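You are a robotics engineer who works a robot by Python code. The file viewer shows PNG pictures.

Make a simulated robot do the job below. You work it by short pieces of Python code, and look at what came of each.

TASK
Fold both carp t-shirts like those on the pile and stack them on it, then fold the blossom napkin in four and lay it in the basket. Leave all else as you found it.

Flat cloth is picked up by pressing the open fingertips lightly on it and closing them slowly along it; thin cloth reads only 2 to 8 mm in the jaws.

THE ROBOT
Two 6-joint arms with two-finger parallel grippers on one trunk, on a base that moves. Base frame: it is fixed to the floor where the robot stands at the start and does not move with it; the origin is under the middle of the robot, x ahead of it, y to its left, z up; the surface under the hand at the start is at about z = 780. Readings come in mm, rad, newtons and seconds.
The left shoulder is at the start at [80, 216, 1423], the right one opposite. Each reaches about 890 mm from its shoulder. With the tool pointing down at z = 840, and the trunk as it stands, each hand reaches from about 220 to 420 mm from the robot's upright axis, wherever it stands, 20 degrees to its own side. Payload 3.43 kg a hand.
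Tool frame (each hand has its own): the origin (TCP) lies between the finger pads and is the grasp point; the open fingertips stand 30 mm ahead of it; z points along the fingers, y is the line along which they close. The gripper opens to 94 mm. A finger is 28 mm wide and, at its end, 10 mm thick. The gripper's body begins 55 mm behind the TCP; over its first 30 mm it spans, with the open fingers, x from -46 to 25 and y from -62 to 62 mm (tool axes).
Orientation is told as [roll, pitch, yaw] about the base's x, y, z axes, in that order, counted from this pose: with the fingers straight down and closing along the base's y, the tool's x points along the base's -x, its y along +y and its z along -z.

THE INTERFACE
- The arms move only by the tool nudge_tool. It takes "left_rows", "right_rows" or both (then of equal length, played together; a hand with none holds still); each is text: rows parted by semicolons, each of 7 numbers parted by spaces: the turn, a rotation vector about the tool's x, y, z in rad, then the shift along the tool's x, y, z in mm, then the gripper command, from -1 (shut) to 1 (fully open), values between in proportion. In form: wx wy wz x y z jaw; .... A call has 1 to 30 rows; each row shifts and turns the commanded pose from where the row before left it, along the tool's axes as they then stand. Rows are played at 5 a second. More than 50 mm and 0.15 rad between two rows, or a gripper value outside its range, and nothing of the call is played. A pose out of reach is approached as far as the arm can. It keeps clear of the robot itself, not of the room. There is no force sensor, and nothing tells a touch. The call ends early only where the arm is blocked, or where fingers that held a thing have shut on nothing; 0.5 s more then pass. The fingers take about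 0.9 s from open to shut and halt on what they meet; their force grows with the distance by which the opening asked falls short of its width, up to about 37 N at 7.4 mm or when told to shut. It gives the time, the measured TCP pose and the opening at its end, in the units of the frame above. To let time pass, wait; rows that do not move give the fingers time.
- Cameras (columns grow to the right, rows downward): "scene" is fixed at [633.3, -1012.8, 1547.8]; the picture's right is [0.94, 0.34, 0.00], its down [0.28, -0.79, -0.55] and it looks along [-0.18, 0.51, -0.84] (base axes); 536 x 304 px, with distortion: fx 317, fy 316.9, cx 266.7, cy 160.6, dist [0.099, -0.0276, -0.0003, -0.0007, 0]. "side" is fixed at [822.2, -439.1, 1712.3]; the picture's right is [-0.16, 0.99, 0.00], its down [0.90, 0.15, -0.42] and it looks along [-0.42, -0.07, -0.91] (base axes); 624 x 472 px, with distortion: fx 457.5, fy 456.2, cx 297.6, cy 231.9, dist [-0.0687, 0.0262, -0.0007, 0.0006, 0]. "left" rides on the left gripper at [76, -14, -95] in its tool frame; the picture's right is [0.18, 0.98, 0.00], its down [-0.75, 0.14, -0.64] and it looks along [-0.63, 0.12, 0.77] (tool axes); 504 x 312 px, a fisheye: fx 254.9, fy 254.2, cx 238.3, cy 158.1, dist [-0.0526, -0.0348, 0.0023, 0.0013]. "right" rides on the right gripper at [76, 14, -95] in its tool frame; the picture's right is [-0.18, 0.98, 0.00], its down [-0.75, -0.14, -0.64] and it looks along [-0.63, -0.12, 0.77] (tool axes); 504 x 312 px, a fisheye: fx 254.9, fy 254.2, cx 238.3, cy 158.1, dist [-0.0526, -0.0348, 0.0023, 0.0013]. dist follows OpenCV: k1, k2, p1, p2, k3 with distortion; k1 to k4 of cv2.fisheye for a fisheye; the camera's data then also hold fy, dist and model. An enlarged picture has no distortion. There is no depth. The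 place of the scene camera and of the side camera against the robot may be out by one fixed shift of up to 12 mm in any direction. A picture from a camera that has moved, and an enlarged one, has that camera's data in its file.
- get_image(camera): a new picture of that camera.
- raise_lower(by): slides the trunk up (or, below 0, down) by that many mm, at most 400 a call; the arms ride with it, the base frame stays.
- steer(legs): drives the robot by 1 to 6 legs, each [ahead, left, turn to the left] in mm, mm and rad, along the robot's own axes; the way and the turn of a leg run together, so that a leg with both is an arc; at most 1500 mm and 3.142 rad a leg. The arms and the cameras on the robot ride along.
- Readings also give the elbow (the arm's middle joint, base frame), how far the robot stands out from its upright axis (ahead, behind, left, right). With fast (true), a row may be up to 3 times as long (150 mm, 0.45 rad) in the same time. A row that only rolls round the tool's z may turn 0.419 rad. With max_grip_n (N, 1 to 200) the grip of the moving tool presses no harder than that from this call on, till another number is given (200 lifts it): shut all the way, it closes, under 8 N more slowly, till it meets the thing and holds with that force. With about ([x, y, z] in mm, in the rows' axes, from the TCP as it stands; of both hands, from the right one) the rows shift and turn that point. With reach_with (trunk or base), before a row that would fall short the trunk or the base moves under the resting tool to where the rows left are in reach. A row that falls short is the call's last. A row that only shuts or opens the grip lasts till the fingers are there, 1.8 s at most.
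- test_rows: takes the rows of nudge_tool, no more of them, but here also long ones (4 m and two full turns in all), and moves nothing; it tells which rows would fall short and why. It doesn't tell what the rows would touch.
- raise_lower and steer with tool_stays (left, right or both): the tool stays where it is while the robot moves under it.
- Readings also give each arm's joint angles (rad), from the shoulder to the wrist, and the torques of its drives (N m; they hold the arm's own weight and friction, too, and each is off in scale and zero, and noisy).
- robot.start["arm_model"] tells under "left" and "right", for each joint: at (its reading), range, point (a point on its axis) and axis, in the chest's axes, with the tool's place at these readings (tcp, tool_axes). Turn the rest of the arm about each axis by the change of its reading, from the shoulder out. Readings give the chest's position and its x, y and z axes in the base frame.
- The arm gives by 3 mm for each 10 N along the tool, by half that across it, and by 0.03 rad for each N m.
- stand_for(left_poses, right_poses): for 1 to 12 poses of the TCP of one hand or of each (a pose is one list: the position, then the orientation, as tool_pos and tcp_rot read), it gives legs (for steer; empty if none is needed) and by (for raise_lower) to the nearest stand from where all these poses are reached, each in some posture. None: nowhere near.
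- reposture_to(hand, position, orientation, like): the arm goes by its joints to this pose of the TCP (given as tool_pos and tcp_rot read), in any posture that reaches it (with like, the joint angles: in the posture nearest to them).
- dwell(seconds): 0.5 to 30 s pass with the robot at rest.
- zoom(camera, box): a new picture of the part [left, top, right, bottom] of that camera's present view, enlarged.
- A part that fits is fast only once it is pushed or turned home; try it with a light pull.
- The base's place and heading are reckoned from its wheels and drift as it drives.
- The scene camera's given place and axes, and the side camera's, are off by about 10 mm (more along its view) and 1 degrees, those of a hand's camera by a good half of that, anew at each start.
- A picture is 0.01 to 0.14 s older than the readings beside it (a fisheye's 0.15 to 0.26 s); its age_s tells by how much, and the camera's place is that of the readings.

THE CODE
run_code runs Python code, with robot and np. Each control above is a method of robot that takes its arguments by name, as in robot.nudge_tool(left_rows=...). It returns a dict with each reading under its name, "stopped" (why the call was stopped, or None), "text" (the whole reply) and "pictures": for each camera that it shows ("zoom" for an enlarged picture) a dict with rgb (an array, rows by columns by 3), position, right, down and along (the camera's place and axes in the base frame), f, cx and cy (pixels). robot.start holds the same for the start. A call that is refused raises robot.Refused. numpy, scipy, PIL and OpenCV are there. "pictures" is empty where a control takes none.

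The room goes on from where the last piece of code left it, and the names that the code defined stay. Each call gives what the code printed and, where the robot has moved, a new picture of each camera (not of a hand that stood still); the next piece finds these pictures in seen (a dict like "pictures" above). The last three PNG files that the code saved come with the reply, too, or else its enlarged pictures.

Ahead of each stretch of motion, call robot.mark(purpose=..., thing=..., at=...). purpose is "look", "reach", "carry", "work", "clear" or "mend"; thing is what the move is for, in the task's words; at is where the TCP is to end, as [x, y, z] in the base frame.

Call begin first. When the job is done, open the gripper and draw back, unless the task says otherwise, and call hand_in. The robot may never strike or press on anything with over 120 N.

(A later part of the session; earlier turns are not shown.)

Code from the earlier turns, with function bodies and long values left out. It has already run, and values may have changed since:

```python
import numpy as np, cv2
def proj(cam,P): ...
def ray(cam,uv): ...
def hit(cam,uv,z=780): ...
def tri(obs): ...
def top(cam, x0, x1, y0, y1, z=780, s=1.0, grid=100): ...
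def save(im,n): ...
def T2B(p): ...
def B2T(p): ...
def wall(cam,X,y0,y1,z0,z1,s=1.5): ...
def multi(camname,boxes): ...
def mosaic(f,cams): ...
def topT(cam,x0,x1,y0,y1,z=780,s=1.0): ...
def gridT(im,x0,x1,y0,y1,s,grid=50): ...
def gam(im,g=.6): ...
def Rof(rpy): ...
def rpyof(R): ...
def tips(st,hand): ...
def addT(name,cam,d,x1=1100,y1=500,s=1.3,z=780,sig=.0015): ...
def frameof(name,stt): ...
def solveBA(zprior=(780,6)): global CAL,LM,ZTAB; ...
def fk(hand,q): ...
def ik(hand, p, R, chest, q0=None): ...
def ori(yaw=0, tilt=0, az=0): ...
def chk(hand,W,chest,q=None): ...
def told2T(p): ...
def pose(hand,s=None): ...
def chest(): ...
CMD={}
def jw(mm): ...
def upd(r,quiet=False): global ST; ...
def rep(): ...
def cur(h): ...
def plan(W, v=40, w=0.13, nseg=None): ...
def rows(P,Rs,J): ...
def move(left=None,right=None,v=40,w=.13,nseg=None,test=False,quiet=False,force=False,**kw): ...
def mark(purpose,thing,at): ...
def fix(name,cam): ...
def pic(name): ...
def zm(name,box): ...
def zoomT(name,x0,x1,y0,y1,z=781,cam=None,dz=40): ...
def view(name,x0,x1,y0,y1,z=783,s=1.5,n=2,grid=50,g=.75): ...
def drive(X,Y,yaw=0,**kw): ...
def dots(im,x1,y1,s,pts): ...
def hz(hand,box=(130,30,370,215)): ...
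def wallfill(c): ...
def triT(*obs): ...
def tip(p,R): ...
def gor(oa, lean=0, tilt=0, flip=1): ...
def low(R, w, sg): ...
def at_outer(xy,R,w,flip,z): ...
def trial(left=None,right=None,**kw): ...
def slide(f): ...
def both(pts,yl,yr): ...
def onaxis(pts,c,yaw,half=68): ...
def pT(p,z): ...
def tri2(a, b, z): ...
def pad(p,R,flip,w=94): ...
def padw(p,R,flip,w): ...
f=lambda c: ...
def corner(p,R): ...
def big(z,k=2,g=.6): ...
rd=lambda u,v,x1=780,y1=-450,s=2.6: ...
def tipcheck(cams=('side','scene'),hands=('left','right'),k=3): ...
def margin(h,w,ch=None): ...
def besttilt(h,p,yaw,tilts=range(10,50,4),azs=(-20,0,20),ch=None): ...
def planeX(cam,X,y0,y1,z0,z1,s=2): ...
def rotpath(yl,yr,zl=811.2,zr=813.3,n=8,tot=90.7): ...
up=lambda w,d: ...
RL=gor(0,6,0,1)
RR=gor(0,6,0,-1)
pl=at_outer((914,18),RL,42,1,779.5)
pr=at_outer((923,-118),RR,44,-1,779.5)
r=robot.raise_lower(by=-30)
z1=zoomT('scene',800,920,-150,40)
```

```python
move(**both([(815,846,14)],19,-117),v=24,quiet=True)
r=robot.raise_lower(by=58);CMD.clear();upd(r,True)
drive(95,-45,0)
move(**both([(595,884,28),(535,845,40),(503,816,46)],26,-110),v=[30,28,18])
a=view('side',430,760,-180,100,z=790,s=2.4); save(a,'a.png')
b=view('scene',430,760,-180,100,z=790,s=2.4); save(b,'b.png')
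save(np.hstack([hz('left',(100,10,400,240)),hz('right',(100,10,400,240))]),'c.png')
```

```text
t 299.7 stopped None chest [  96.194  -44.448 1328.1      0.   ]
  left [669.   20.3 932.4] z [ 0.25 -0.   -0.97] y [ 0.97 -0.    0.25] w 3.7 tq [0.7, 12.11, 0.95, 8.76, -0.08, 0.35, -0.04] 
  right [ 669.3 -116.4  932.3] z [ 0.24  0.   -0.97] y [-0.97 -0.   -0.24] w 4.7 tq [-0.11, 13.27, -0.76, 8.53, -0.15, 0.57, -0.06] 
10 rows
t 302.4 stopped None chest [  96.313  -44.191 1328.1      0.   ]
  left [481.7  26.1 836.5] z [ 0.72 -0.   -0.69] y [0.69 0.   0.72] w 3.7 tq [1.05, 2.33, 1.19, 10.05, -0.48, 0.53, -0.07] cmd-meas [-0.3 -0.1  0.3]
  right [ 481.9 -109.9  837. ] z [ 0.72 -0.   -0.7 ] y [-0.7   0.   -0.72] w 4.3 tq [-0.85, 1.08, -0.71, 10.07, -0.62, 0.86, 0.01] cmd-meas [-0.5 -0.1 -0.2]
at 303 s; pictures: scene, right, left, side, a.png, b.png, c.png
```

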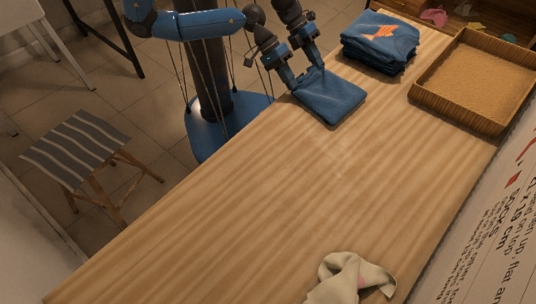

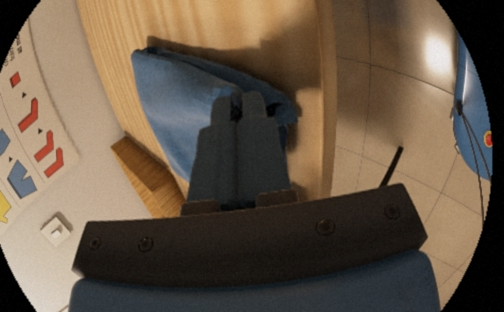

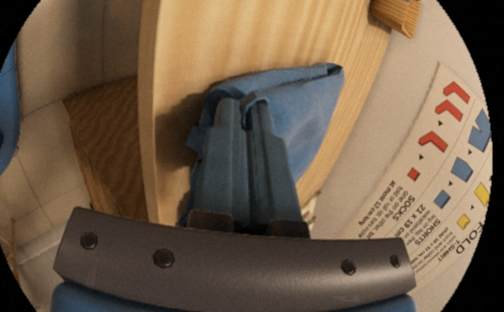

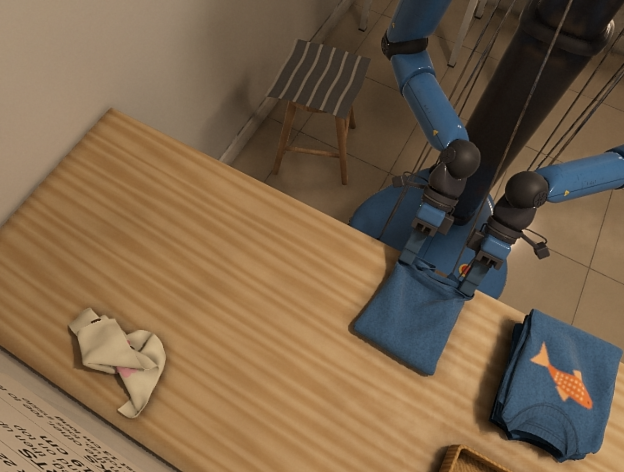

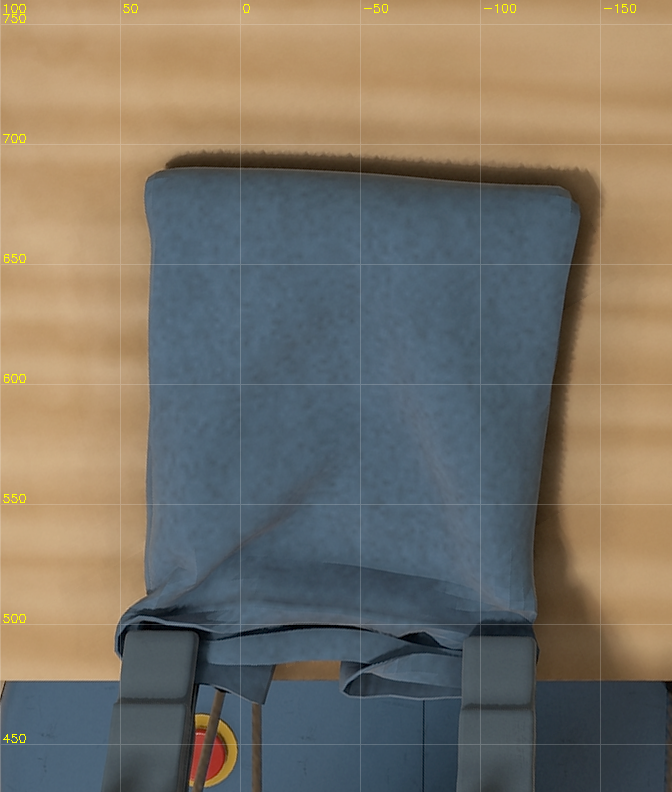

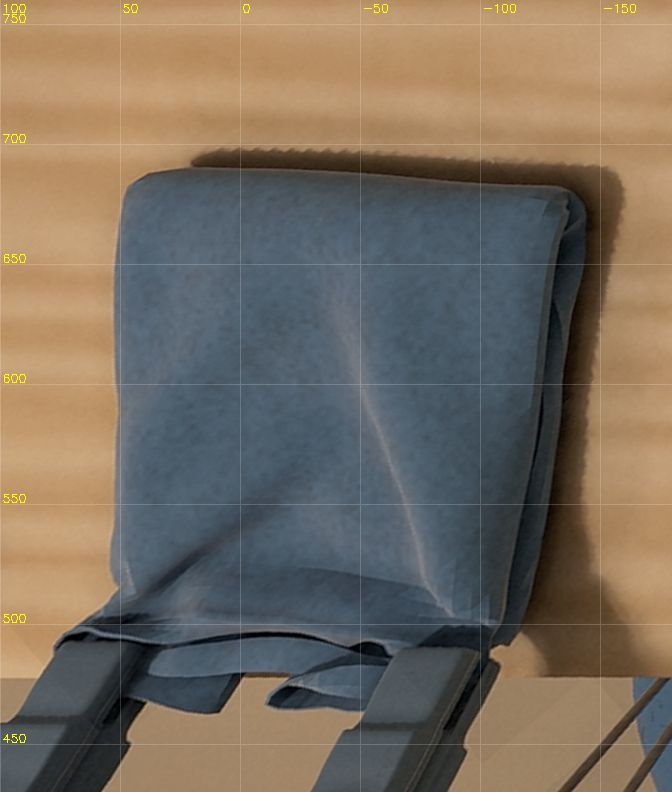

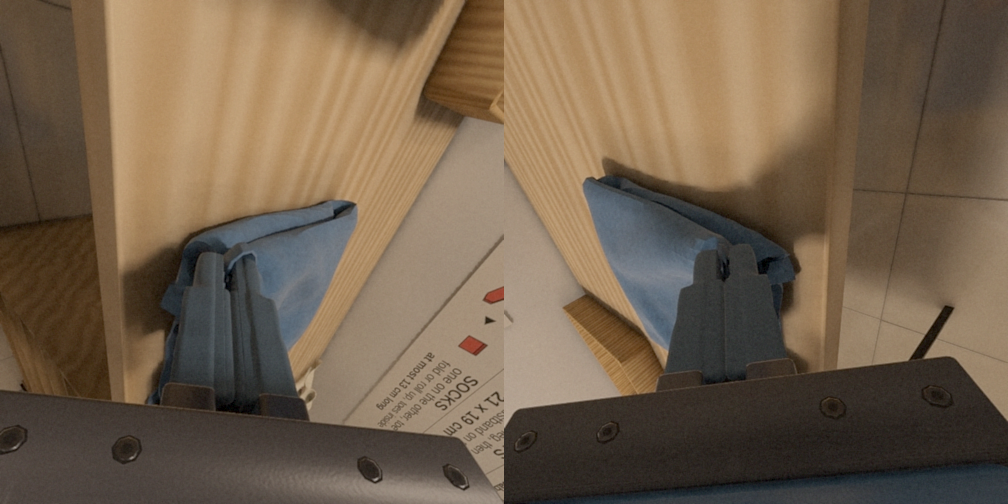

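```python
move(**both([(492,807,47)],22,-113),nseg=[2],quiet=True)
mark('clear','carp t-shirt',(440,22,838))
move(**both([(491,811,47,18),(462,817,46,22)],22,-113),nseg=[2,2],quiet=True)
RL=gor(0,9,0,1); RR=gor(0,9,0,-1)
mark('reach','carp t-shirt',(678,18,868))
move(left=[tip((500,21,860),ori(-90,35))+(32,),tip((600,19,856),ori(-90,11))+(44,),((679,18,866),RL,48)],right=[tip((500,-114,860),ori(90,35))+(32,),tip((600,-117,856),ori(90,11))+(44,),((673,-119,866),RR,48)],v=40,w=.14)
a=view('side',430,760,-180,100,z=795,s=2.4); save(a,'a.png')
b=view('scene',430,760,-180,100,z=795,s=2.4); save(b,'b.png')
save(np.hstack([view('left',620,740,-50,70,z=792,s=4,n=1,grid=20),view('right',620,740,-170,-50,z=792,s=4,n=1,grid=20)]),'c.png')
```

```text
8 rows
t 308.0 stopped None chest [  97.108  -44.325 1328.       0.   ]
  left [678.9  17.8 866.5] z [-0.15  0.   -0.99] y [ 0.99 -0.   -0.15] w 48.4 tq [0.6, 14.19, 1.01, 8.89, 0.06, -0.12, 0.01] cmd-meas [ 0.1  0.2 -0.5]
  right [ 673.6 -119.4  865.5] z [-0.16 -0.   -0.99] y [-0.99  0.    0.16] w 48.4 tq [-0.34, 15.4, -0.56, 8.53, -0.07, -0.22, -0.06] cmd-meas [-0.6  0.4  0.5]
at 308 s; pictures: scene, right, left, side, a.png, b.png, c.png
```

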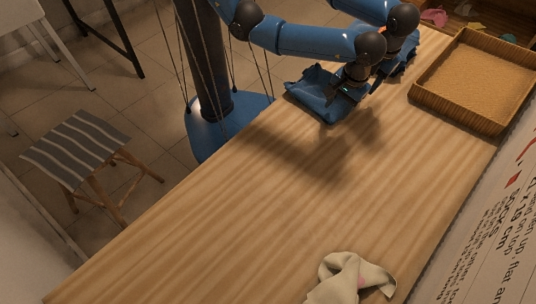

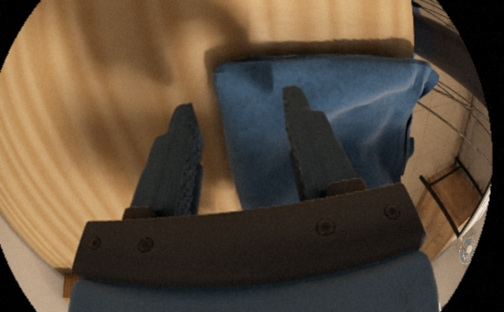

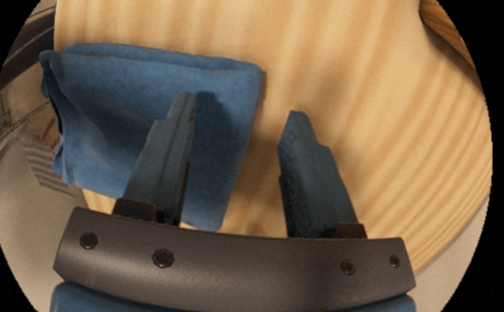

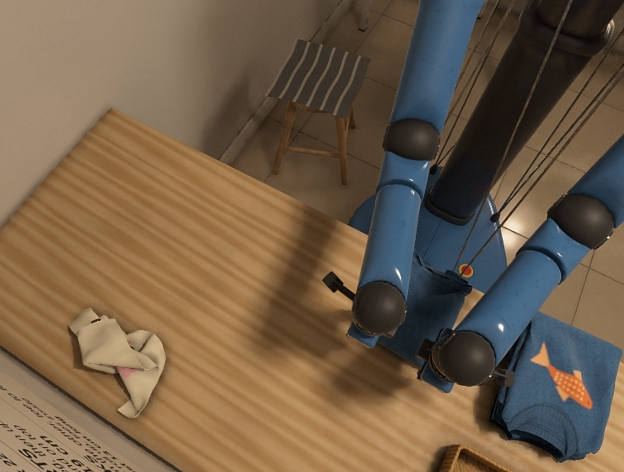

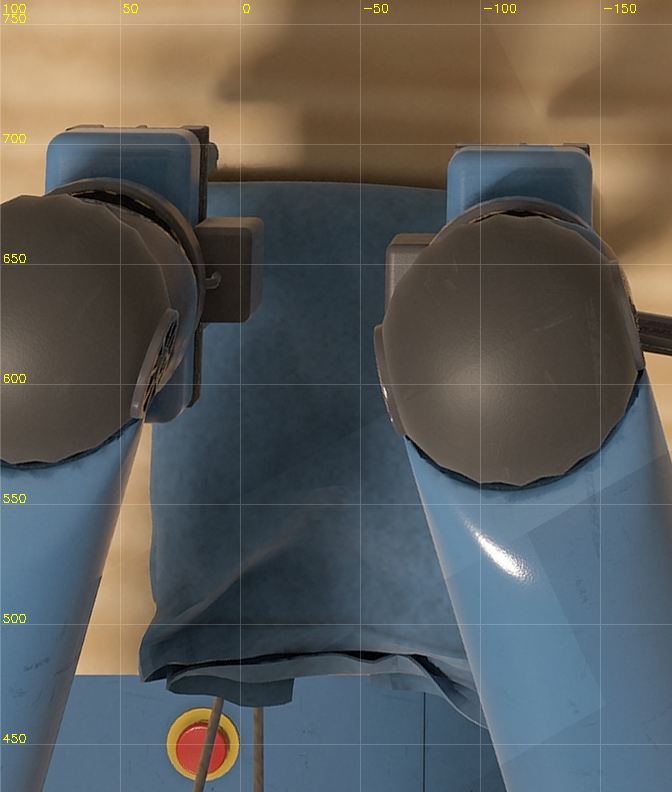

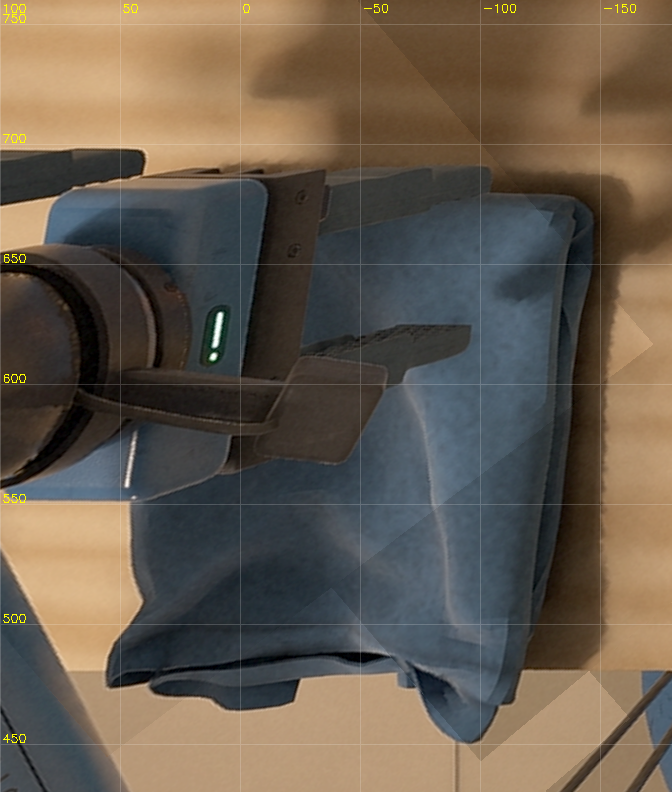

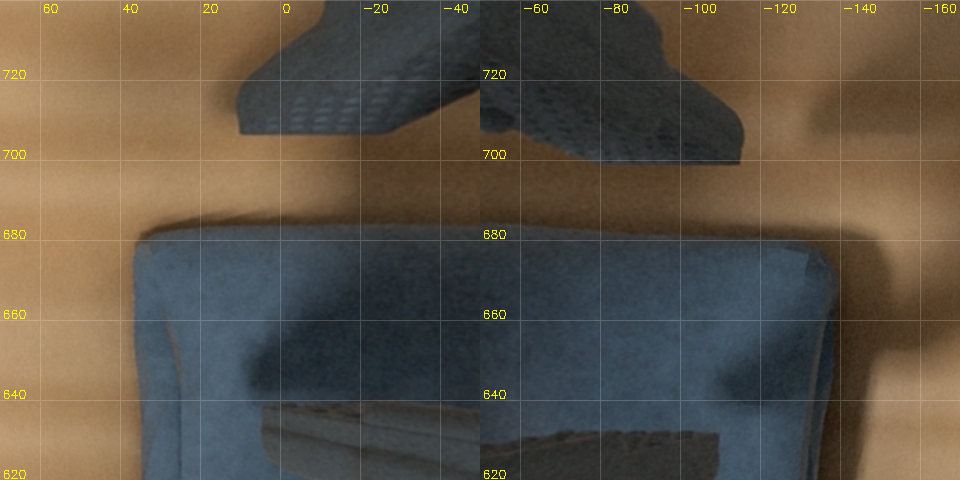

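```python
pl=at_outer((690,17),RL,48,1,780); pr=at_outer((686,-119),RR,48,-1,780); print(pl,pr)
move(left=[(pl,RL,48)],right=[(pr,RR,48)],v=14)
mark('carry','carp t-shirt',(690,17,1130))
move(left=[(pl+[-19,0,2.5],RL,0)]*2,right=[(pr+[-19,0,2.5],RR,0)]*2,nseg=[5,1])
move(left=[tip((640,17,835),ori(-90,3))+(0,)],right=[tip((638,-119,835),ori(90,3))+(0,)],v=20)
save(np.hstack([hz('left',(100,10,400,240)),hz('right',(100,10,400,240))]),'c.png')
a=view('side',450,760,110,390,z=868,s=2.6); save(a,'a.png')
b=view('scene',450,760,110,390,z=868,s=2.6); save(b,'b.png')
```

```text
[670.989  17.    814.637] [ 666.989 -119.     814.637]
4 rows
t 309.3 stopped None chest [  96.125  -44.26  1328.2      0.   ]
  left [670.6  17.6 816.4] z [-0.16 -0.   -0.99] y [ 0.99 -0.   -0.16] w 48.4 tq [0.61, 12.81, 0.76, 7.33, 0.09, 0.04, -0.03] cmd-meas [ 0.4 -0.6 -1.8]
  right [ 666.8 -118.7  815.6] z [-0.16  0.   -0.99] y [-0.99  0.    0.16] w 48.4 tq [0.07, 13.15, -0.64, 8.07, -0.09, -0.36, -0.04] cmd-meas [ 0.2 -0.3 -1. ]
6 rows
t 311.2 stopped None chest [  96.066  -44.389 1328.1      0.   ]
  left [651.9  17.  819.4] z [-0.15 -0.   -0.99] y [ 0.99 -0.   -0.15] w 8.1 tq [1.27, 11.26, 0.98, 7.46, -0.18, 0.03, -0.01] cmd-meas [ 0.  -0.  -2.3]
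  right [ 647.8 -119.4  818.1] z [-0.15 -0.   -0.99] y [-0.99  0.    0.15] w 7.8 tq [-0.51, 12.38, -0.5, 7.31, -0.1, -0.39, -0.04] cmd-meas [ 0.2  0.4 -1. ]
3 rows
t 312.4 stopped None chest [  97.074  -44.231 1328.       0.   ]
  left [637.7  17.6 865.1] z [ 0.05  0.   -1.  ] y [1.   0.   0.05] w 7.8 tq [1.0, 11.95, 0.96, 8.68, -0.03, 0.15, -0.01] cmd-meas [ 0.8 -0.6 -0.1]
  right [ 636.9 -118.6  864.9] z [ 0.04 -0.   -1.  ] y [-1.   -0.   -0.04] w 7.8 tq [-0.1, 12.93, -0.44, 8.65, -0.14, 0.14, -0.03] cmd-meas [-0.4 -0.4  0.1]
at 313 s; pictures: scene, right, left, side, c.png, a.png, b.png
```

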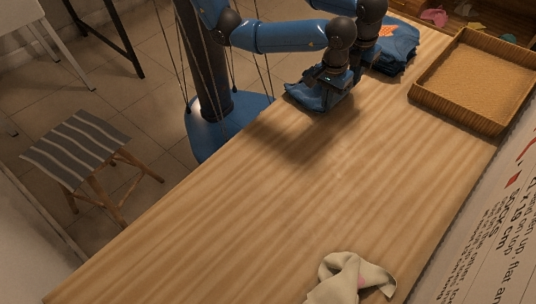

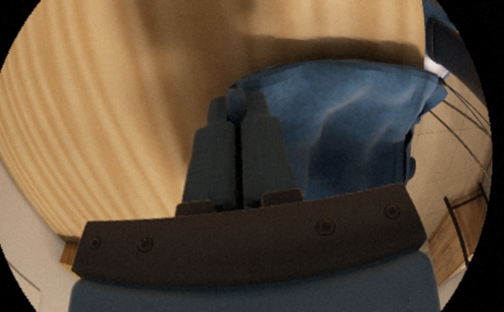

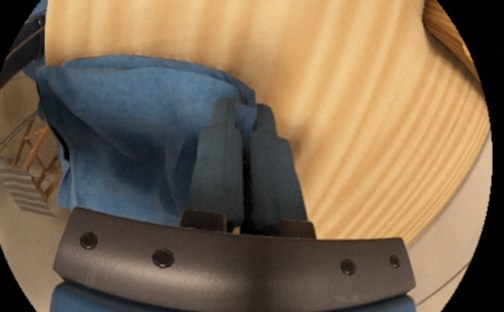

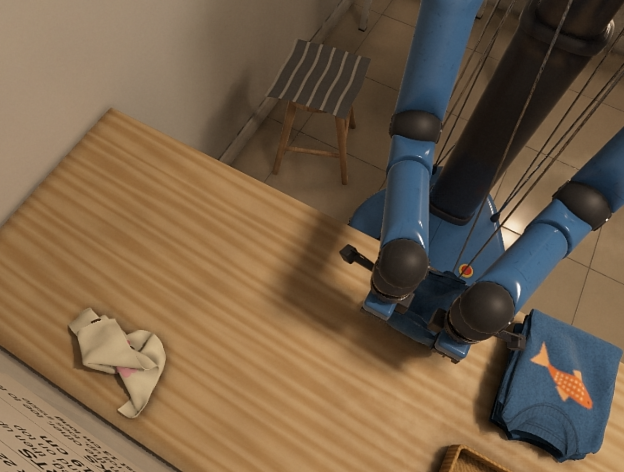

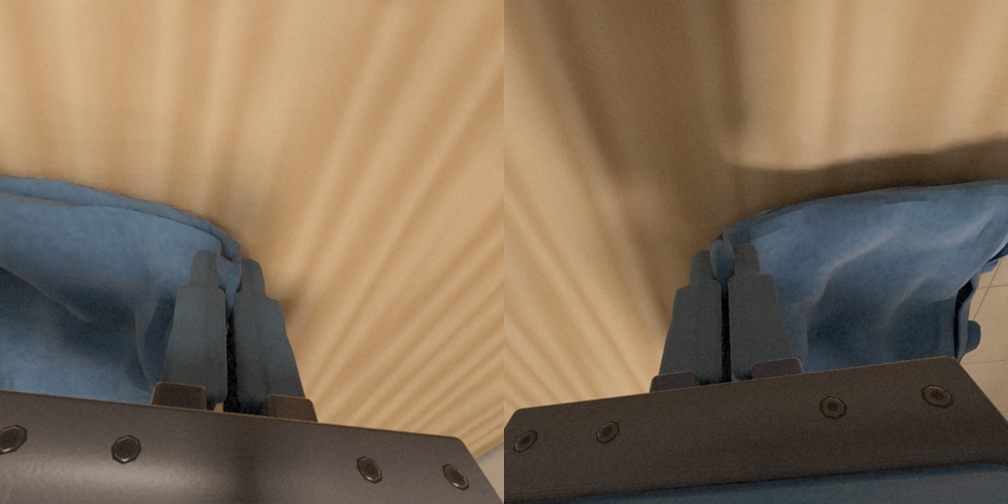

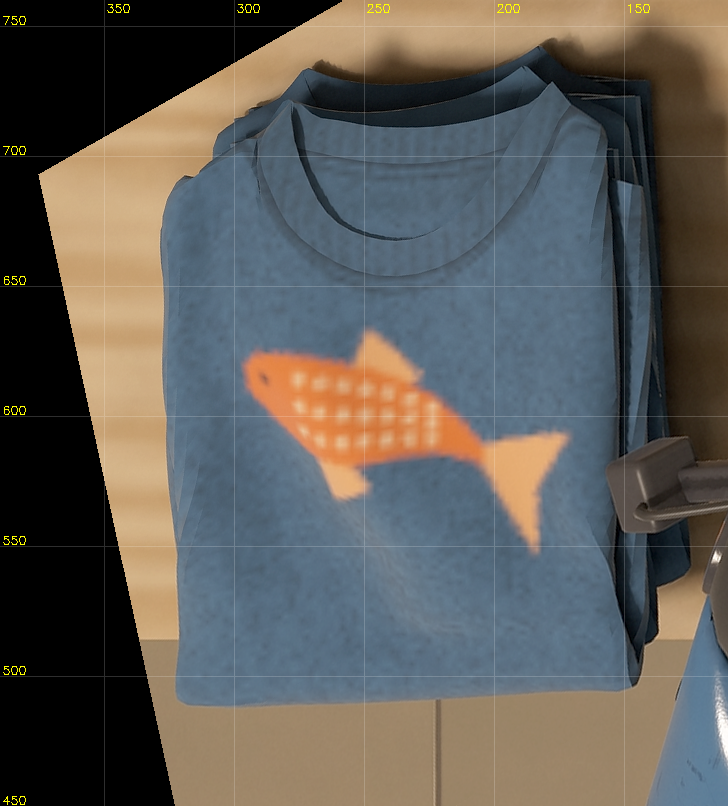

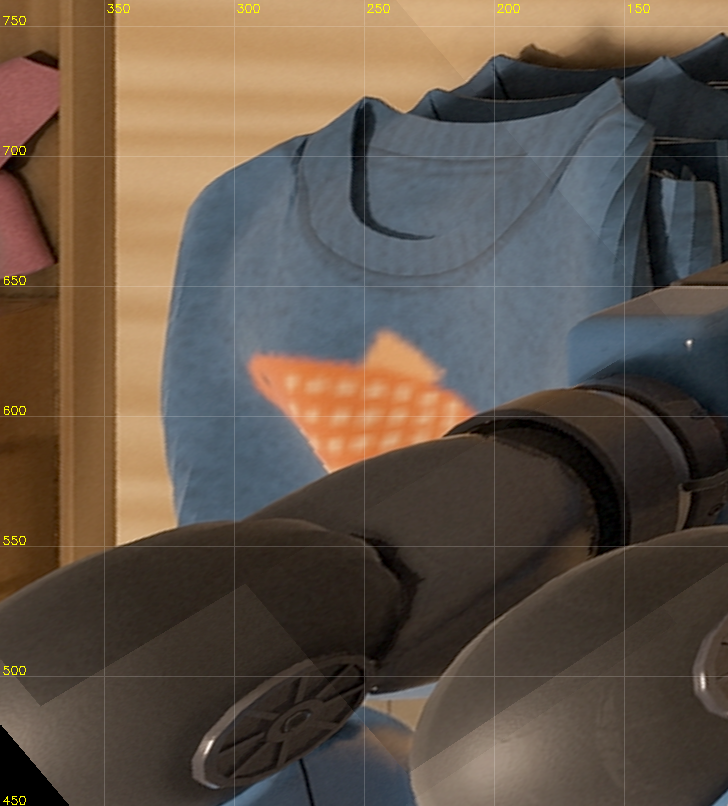

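```python
move(**both([(618,905,18),(632,990,32),(700,1055,38)],17,-119),v=[26,32,30],quiet=True)
r=robot.raise_lower(by=50);CMD.clear();upd(r,True)
drive(82,210,np.radians(2.5))
save(tipcheck(),'a.png')
z1=zoomT('scene',600,760,140,340,z=850,dz=280); save(big(z1,2),'b.png')
save(np.hstack([hz('left',(60,10,400,260)),hz('right',(100,10,440,260))]),'c.png')
```

```text
t 320.1 stopped None chest [  81.892  206.125 1377.4      0.04 ]
  left [ 663.7  290.2 1128.8] z [ 0.62  0.02 -0.79] y [0.79 0.03 0.62] w 7.8 tq [0.85, 11.58, 0.94, 7.76, -0.12, 0.84, -0.04] 
  right [ 669.6  153.9 1128.6] z [ 0.61  0.03 -0.79] y [-0.79 -0.03 -0.61] w 7.4 tq [-0.41, 12.27, -0.68, 7.44, -0.31, 1.22, -0.04]
at 320 s; pictures: scene, right, left, side, a.png, b.png, c.png
```

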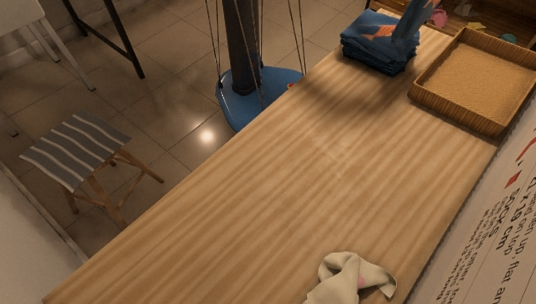

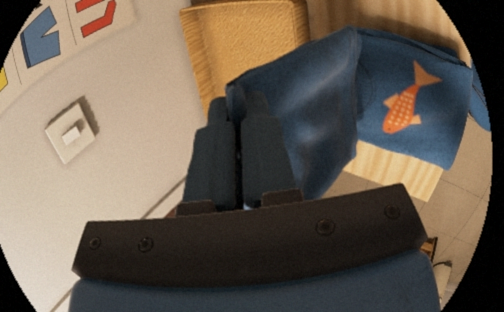

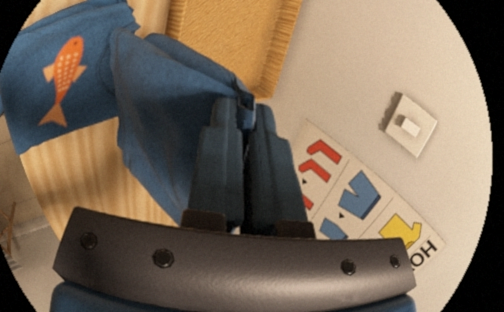

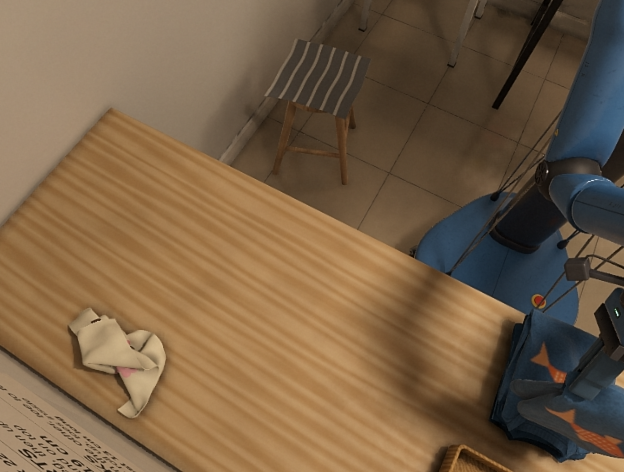

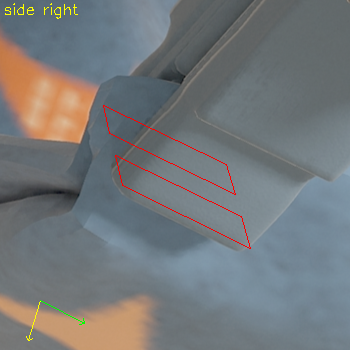

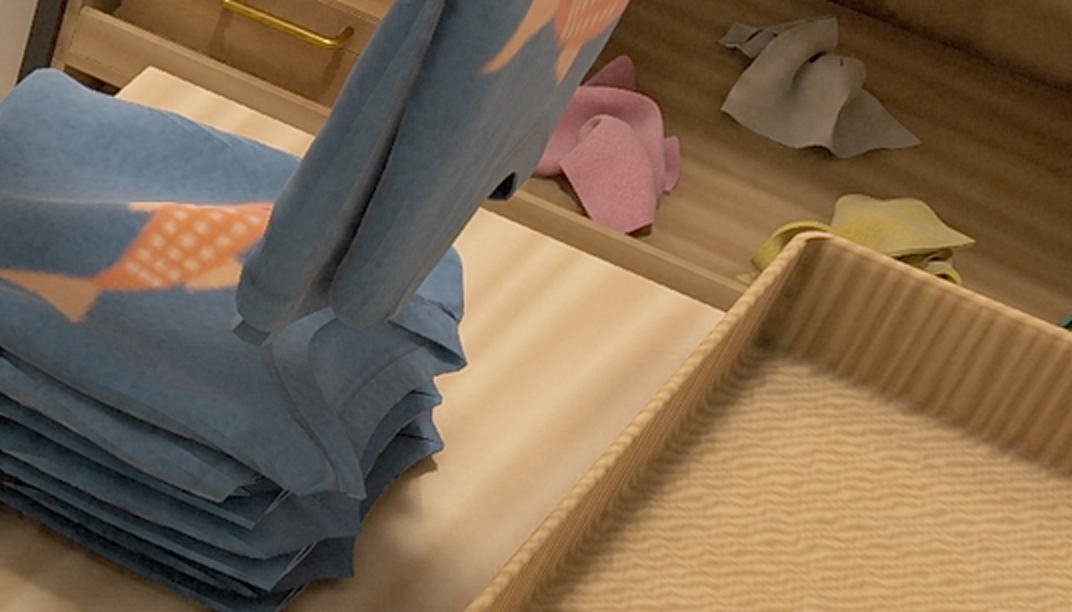

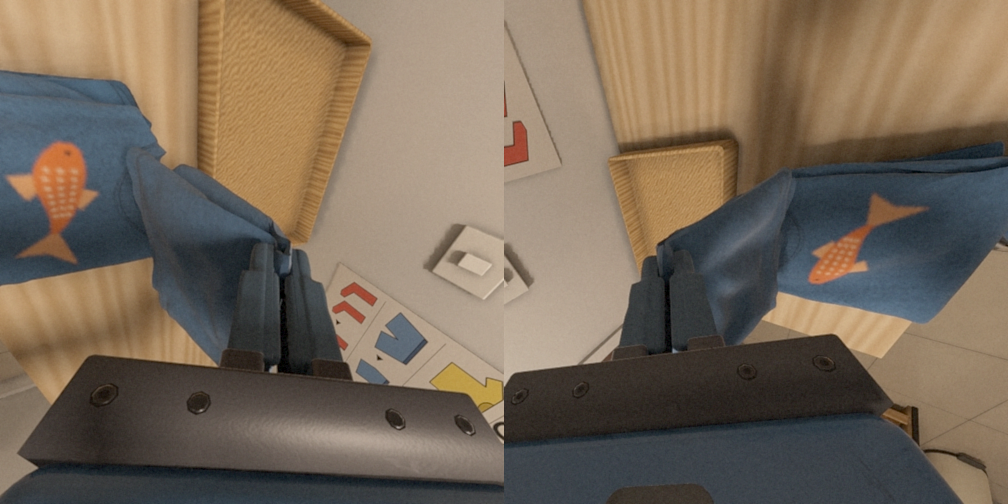

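```python
z2=zm('side',(480,330,624,472)); save(big(z2,1.5),'a.png')
save(np.hstack([view('left',460,740,120,360,z=868,s=2.2,n=0),view('right',460,740,120,360,z=868,s=2.2,n=0)]),'b.png')
z3=zm('right',(290,10,440,200)); save(big(z3,1.6),'c.png')
```

```text
at 320 s; pictures: a.png, b.png, c.png
```

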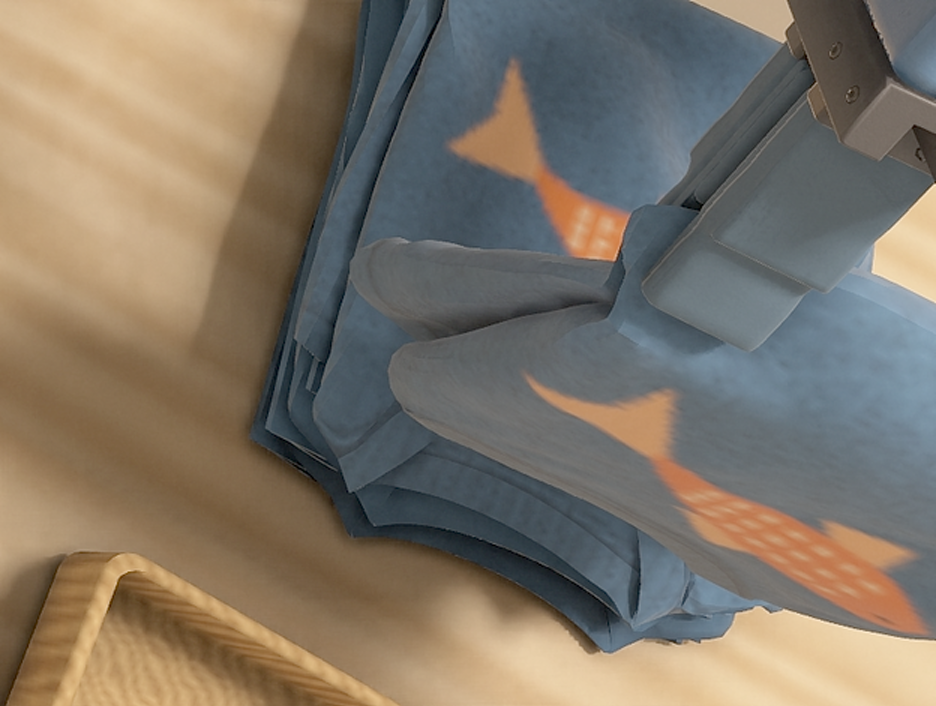

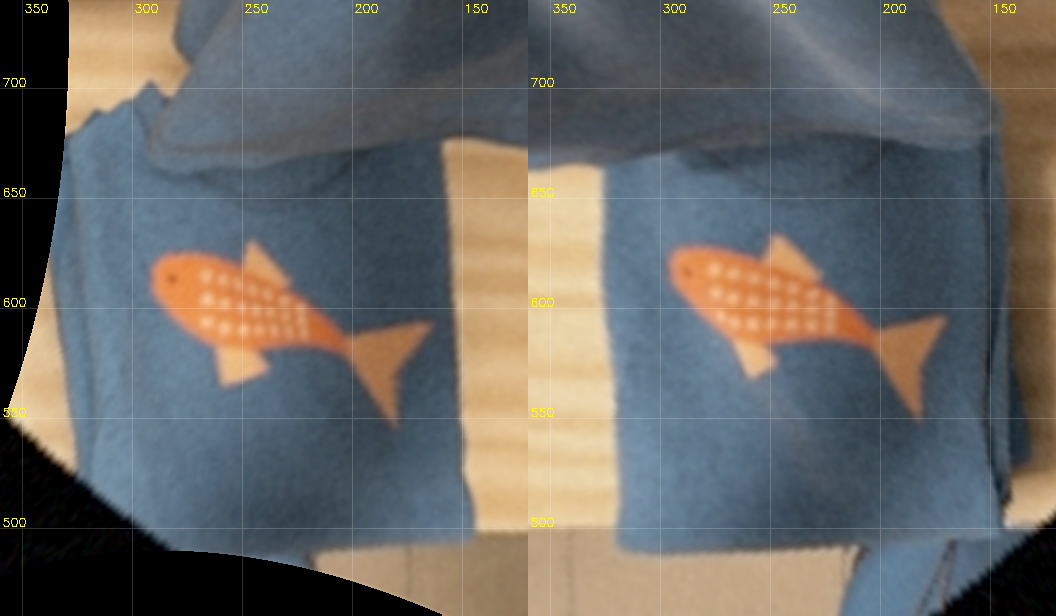

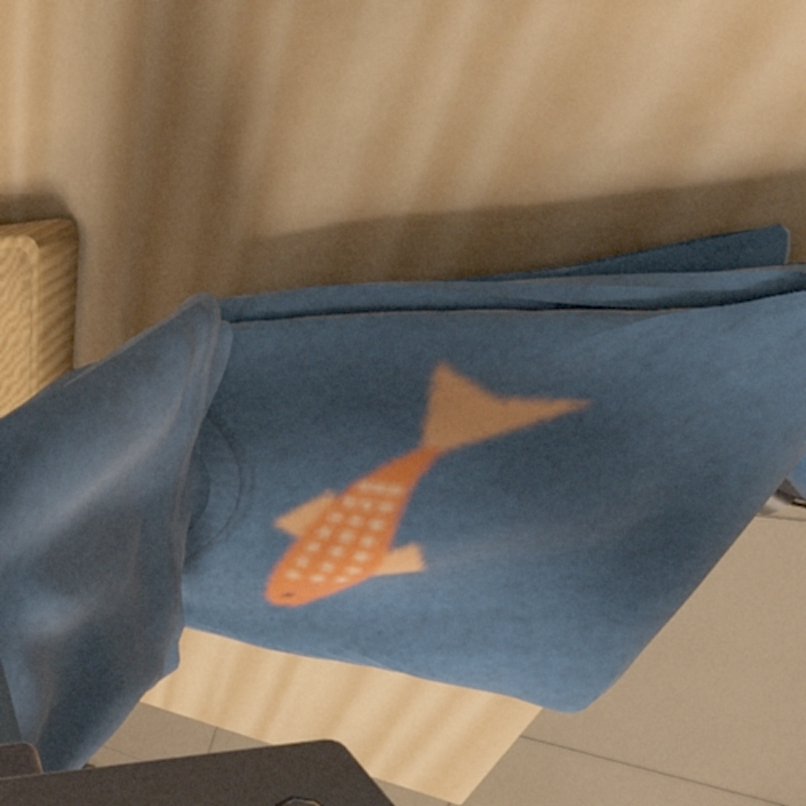

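```python
cl=pic('left');cr=pic('right');cs=pic('side')
print('hem R',triT((z1,np.array([246,290])/2),(z2,np.array([362,268])/1.5),(z3,np.array([205,303])/1.6)))
print('shoulder R',triT((z1,np.array([355,322])/2),(z2,np.array([394,375])/1.5)))
print('hem L',triT((cl,proj(cl,pT((668,290),868))),(cr,proj(cr,pT((664,352),868)))))
print('pile near L',triT((cs,proj(cs,pT((490,321),868))),(cr,proj(cr,pT((490,318),868)))))
print('pile near R',triT((cs,proj(cs,pT((496,146),868))),(cl,proj(cl,pT((495,145),868)))))
print('tail',triT((cs,proj(cs,pT((548,184),868))),(cl,proj(cl,pT((546,179),868))),(cr,proj(cr,pT((549,182),868)))))
print('eye',triT((cs,proj(cs,pT((614,289),868))),(cl,proj(cl,pT((613,282),868))),(cr,proj(cr,pT((616,288),868)))))
print('neck R',triT((z1,np.array([364,498])/2),(z2,np.array([351,492])/1.5)))
print([ (pose(h)[0]+30*pose(h)[1][:,2]).round() for h in('left','right')])
```

```text
hem R (array([669.9, 132.7, 938.6]), [3.7, 4.4, 1.0])
shoulder R (array([700.4, 156.6, 929.7]), [0.6, 0.6])
hem L (array([654.5, 302. , 927.2]), [0.4, 0.4])
pile near L (array([486.3, 325.1, 859.3]), [0.7, 0.7])
pile near R (array([495.8, 145.8, 868.7]), [0.5, 0.5])
tail (array([548.6, 181.6, 871.7]), [1.4, 2.1, 1.3])
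eye (array([614.9, 284.4, 874.4]), [1.9, 2.5, 1.0])
neck R (array([721.9, 188.3, 841. ]), [0.1, 0.1])
[array([ 682.,  291., 1105.]), array([ 688.,  155., 1105.])]
at 320 s; pictures: none, as the robot has not moved
```

```python
mark('carry','carp t-shirt',(486,306,906))
W=onaxis([(110,1075,40),(105,1034,42),(35,1014,48),(-30,968,55),(-72,923,60),(-91,895,64)],(605,242),2)
move(**W,v=[22,18,26,26,22,14])
a=view('side',450,760,110,390,z=885,s=2.6); save(a,'a.png')
z1=zoomT('scene',470,740,140,340,z=800,dz=110); save(big(z1,2),'b.png')
save(np.hstack([hz('left',(60,10,400,260)),hz('right',(100,10,440,260))]),'c.png')
```

```text
19 rows
t 325.3 stopped None chest [  81.773  203.844 1377.4      0.039]
  left [485.5 304.6 908.3] z [ 0.9   0.03 -0.44] y [0.44 0.01 0.9 ] w 7.8 tq [0.78, 1.71, 0.87, 9.85, -0.71, 0.54, -0.07] cmd-meas [-0.8  1.3 -0.1]
  right [489.2 168.4 908.5] z [ 0.9   0.03 -0.44] y [-0.44 -0.01 -0.9 ] w 7.4 tq [-0.23, 1.86, -0.64, 9.79, -0.77, 0.64, -0.09] cmd-meas [ 0.3  1.5 -0.3]
at 325 s; pictures: scene, right, left, side, a.png, b.png, c.png
```

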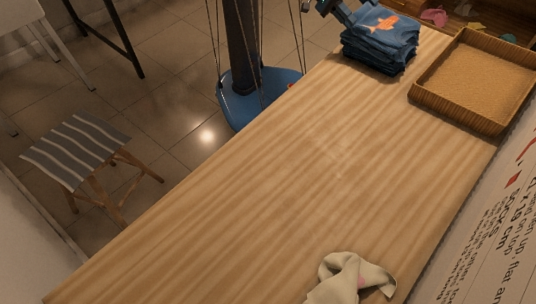

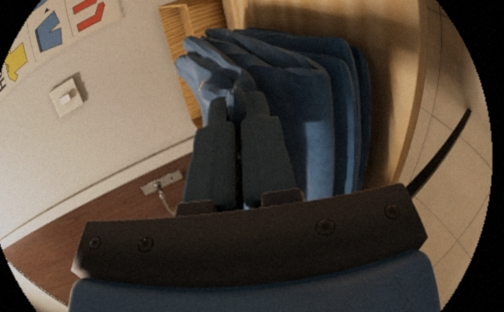

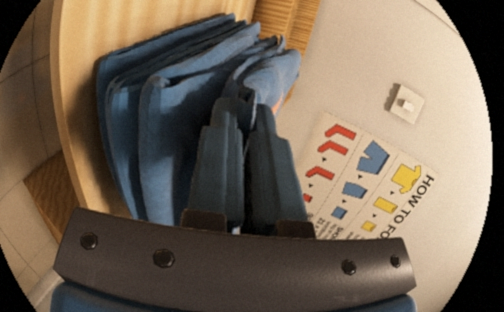

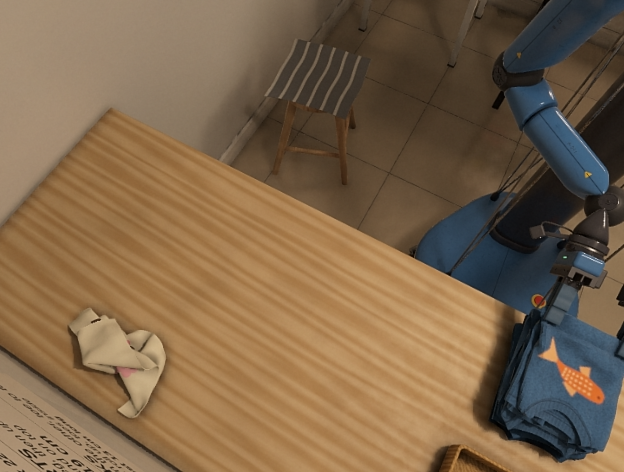

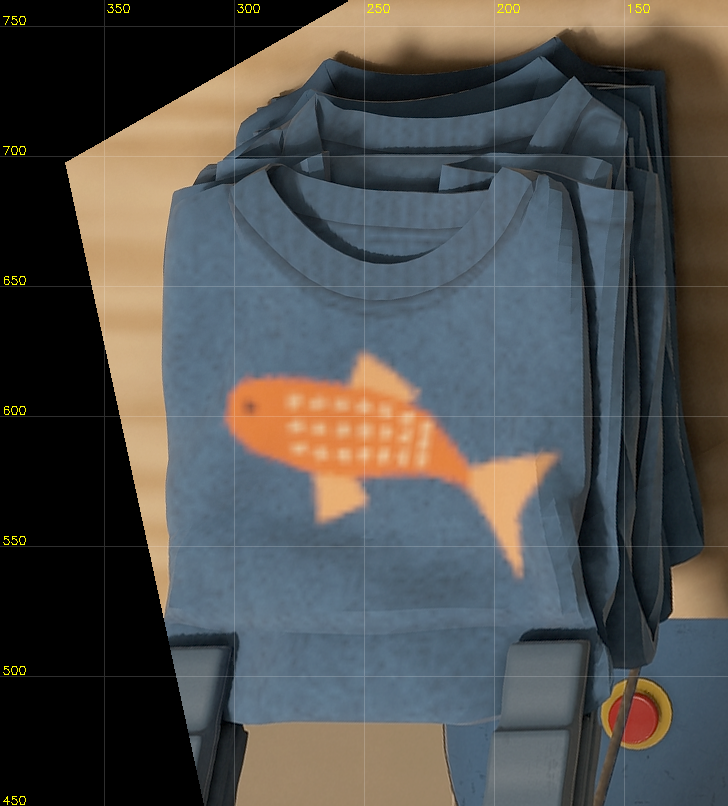

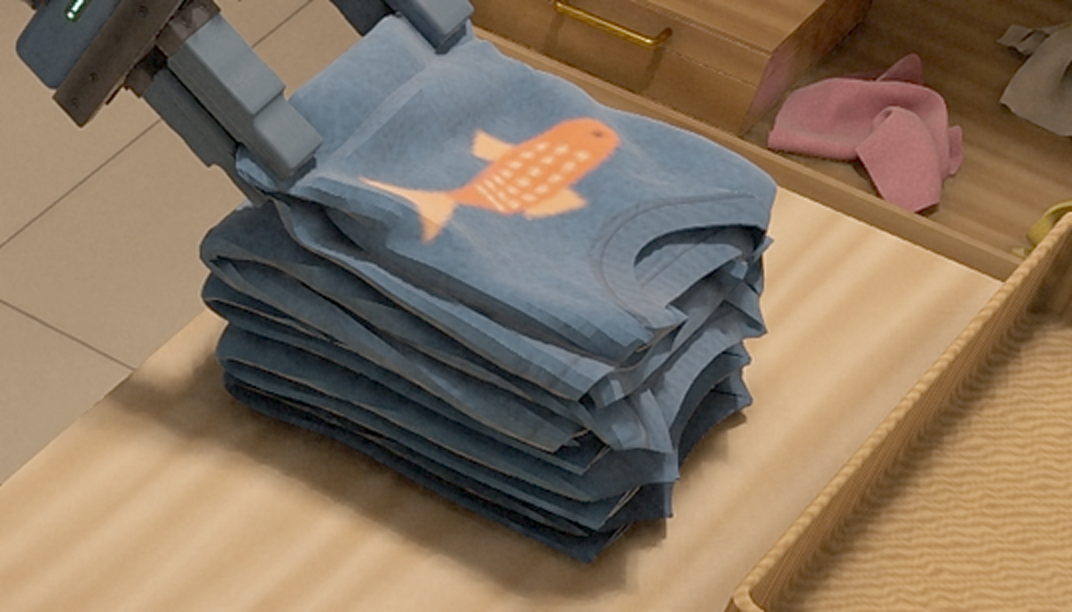

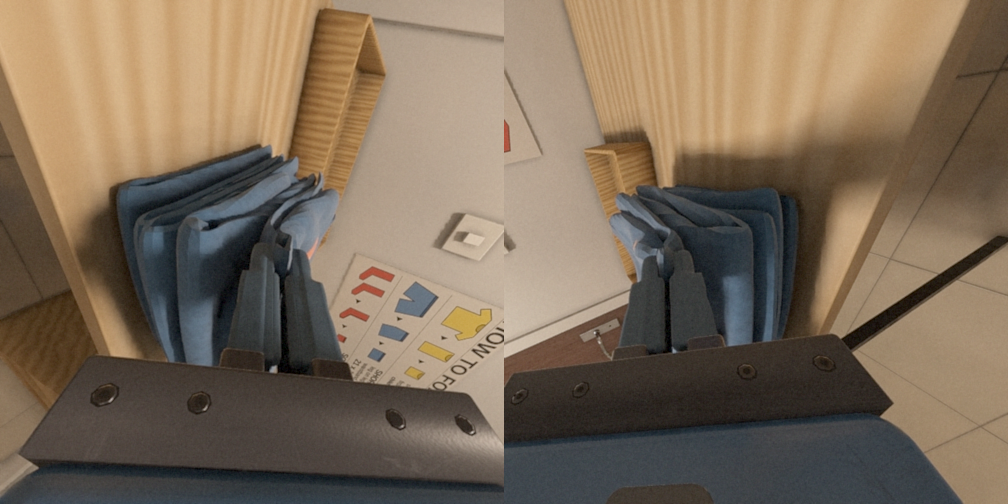

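```python
mark('clear','carp t-shirt',(425,304,915))
W=onaxis([(-90,891,65,0),(-90,893,65,20),(-128,894,65,24),(-152,903,63,26)],(605,242),2)
move(**W,nseg=[1,3,3,1])
a=view('side',450,760,110,390,z=885,s=2.6); save(a,'a.png')
z1=zoomT('scene',470,740,140,340,z=800,dz=110); save(big(z1,2),'b.png')
save(view('side',850,1085,-700,-370,z=790,s=3,grid=50),'c.png')
```

```text
TEST 8 rows: right hand would fall short: row 8 (row 8: the arm would meet the robot's body; short by 5.0 mm and 0.0 rad; no clear posture reaches the last pose from here; it does with the base 0.0 mm ahead and 100.0 to the left; it does with the tool turned by [-0.017, 0.209, -0.157] rad about the base axes; with reach_with the robot looks for a place from which the rows are in reach)
Traceback (most recent call last):
  File "code127", line 3, in <module>
    move(**W,nseg=[1,3,3,1])
    ~~~~^^^^^^^^^^^^^^^^^^^^
  File "code10", line 59, in move
    raise RuntimeError('not in reach')
RuntimeError: not in reach
at 325 s; pictures: scene, side
```

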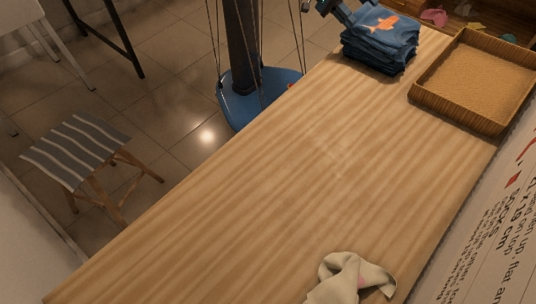

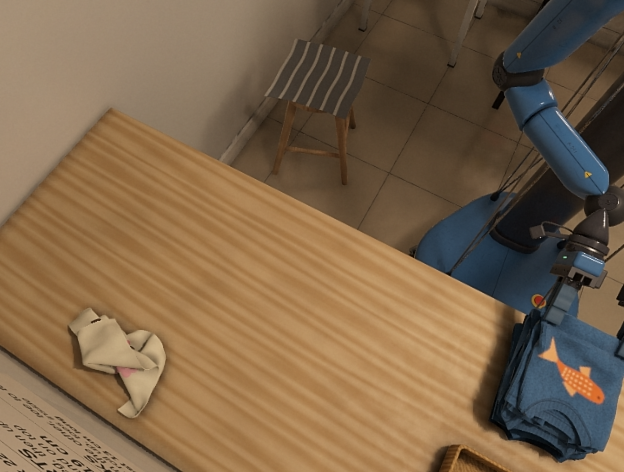

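```python
W=onaxis([(-90,891,65,0),(-90,893,65,20),(-126,894,63,24),(-144,902,54,26)],(605,242),2)
move(**W,nseg=[1,3,3,2])
a=view('side',450,760,110,390,z=885,s=2.6); save(a,'a.png')
z1=zoomT('scene',470,740,140,340,z=800,dz=110); save(big(z1,2),'b.png')
save(view('side',850,1085,-700,-370,z=790,s=3,grid=50),'c.png')
```

```text
9 rows
t 333.5 stopped None chest [  81.55   203.869 1377.4      0.039]
  left [434.7 303.3 920.2] z [ 0.81  0.03 -0.59] y [0.59 0.02 0.81] w 26.7 tq [0.76, 0.51, 1.02, 9.6, -0.72, 0.54, 0.01] cmd-meas [-0.3  0.7 -0.6]
  right [439.9 166.8 918.8] z [ 0.81  0.03 -0.59] y [-0.59 -0.02 -0.81] w 26.7 tq [-0.09, 1.21, -0.5, 9.33, -0.67, 0.8, -0.1] cmd-meas [-0.7  1.3  0.8]
at 334 s; pictures: scene, right, left, side, a.png, b.png, c.png
```

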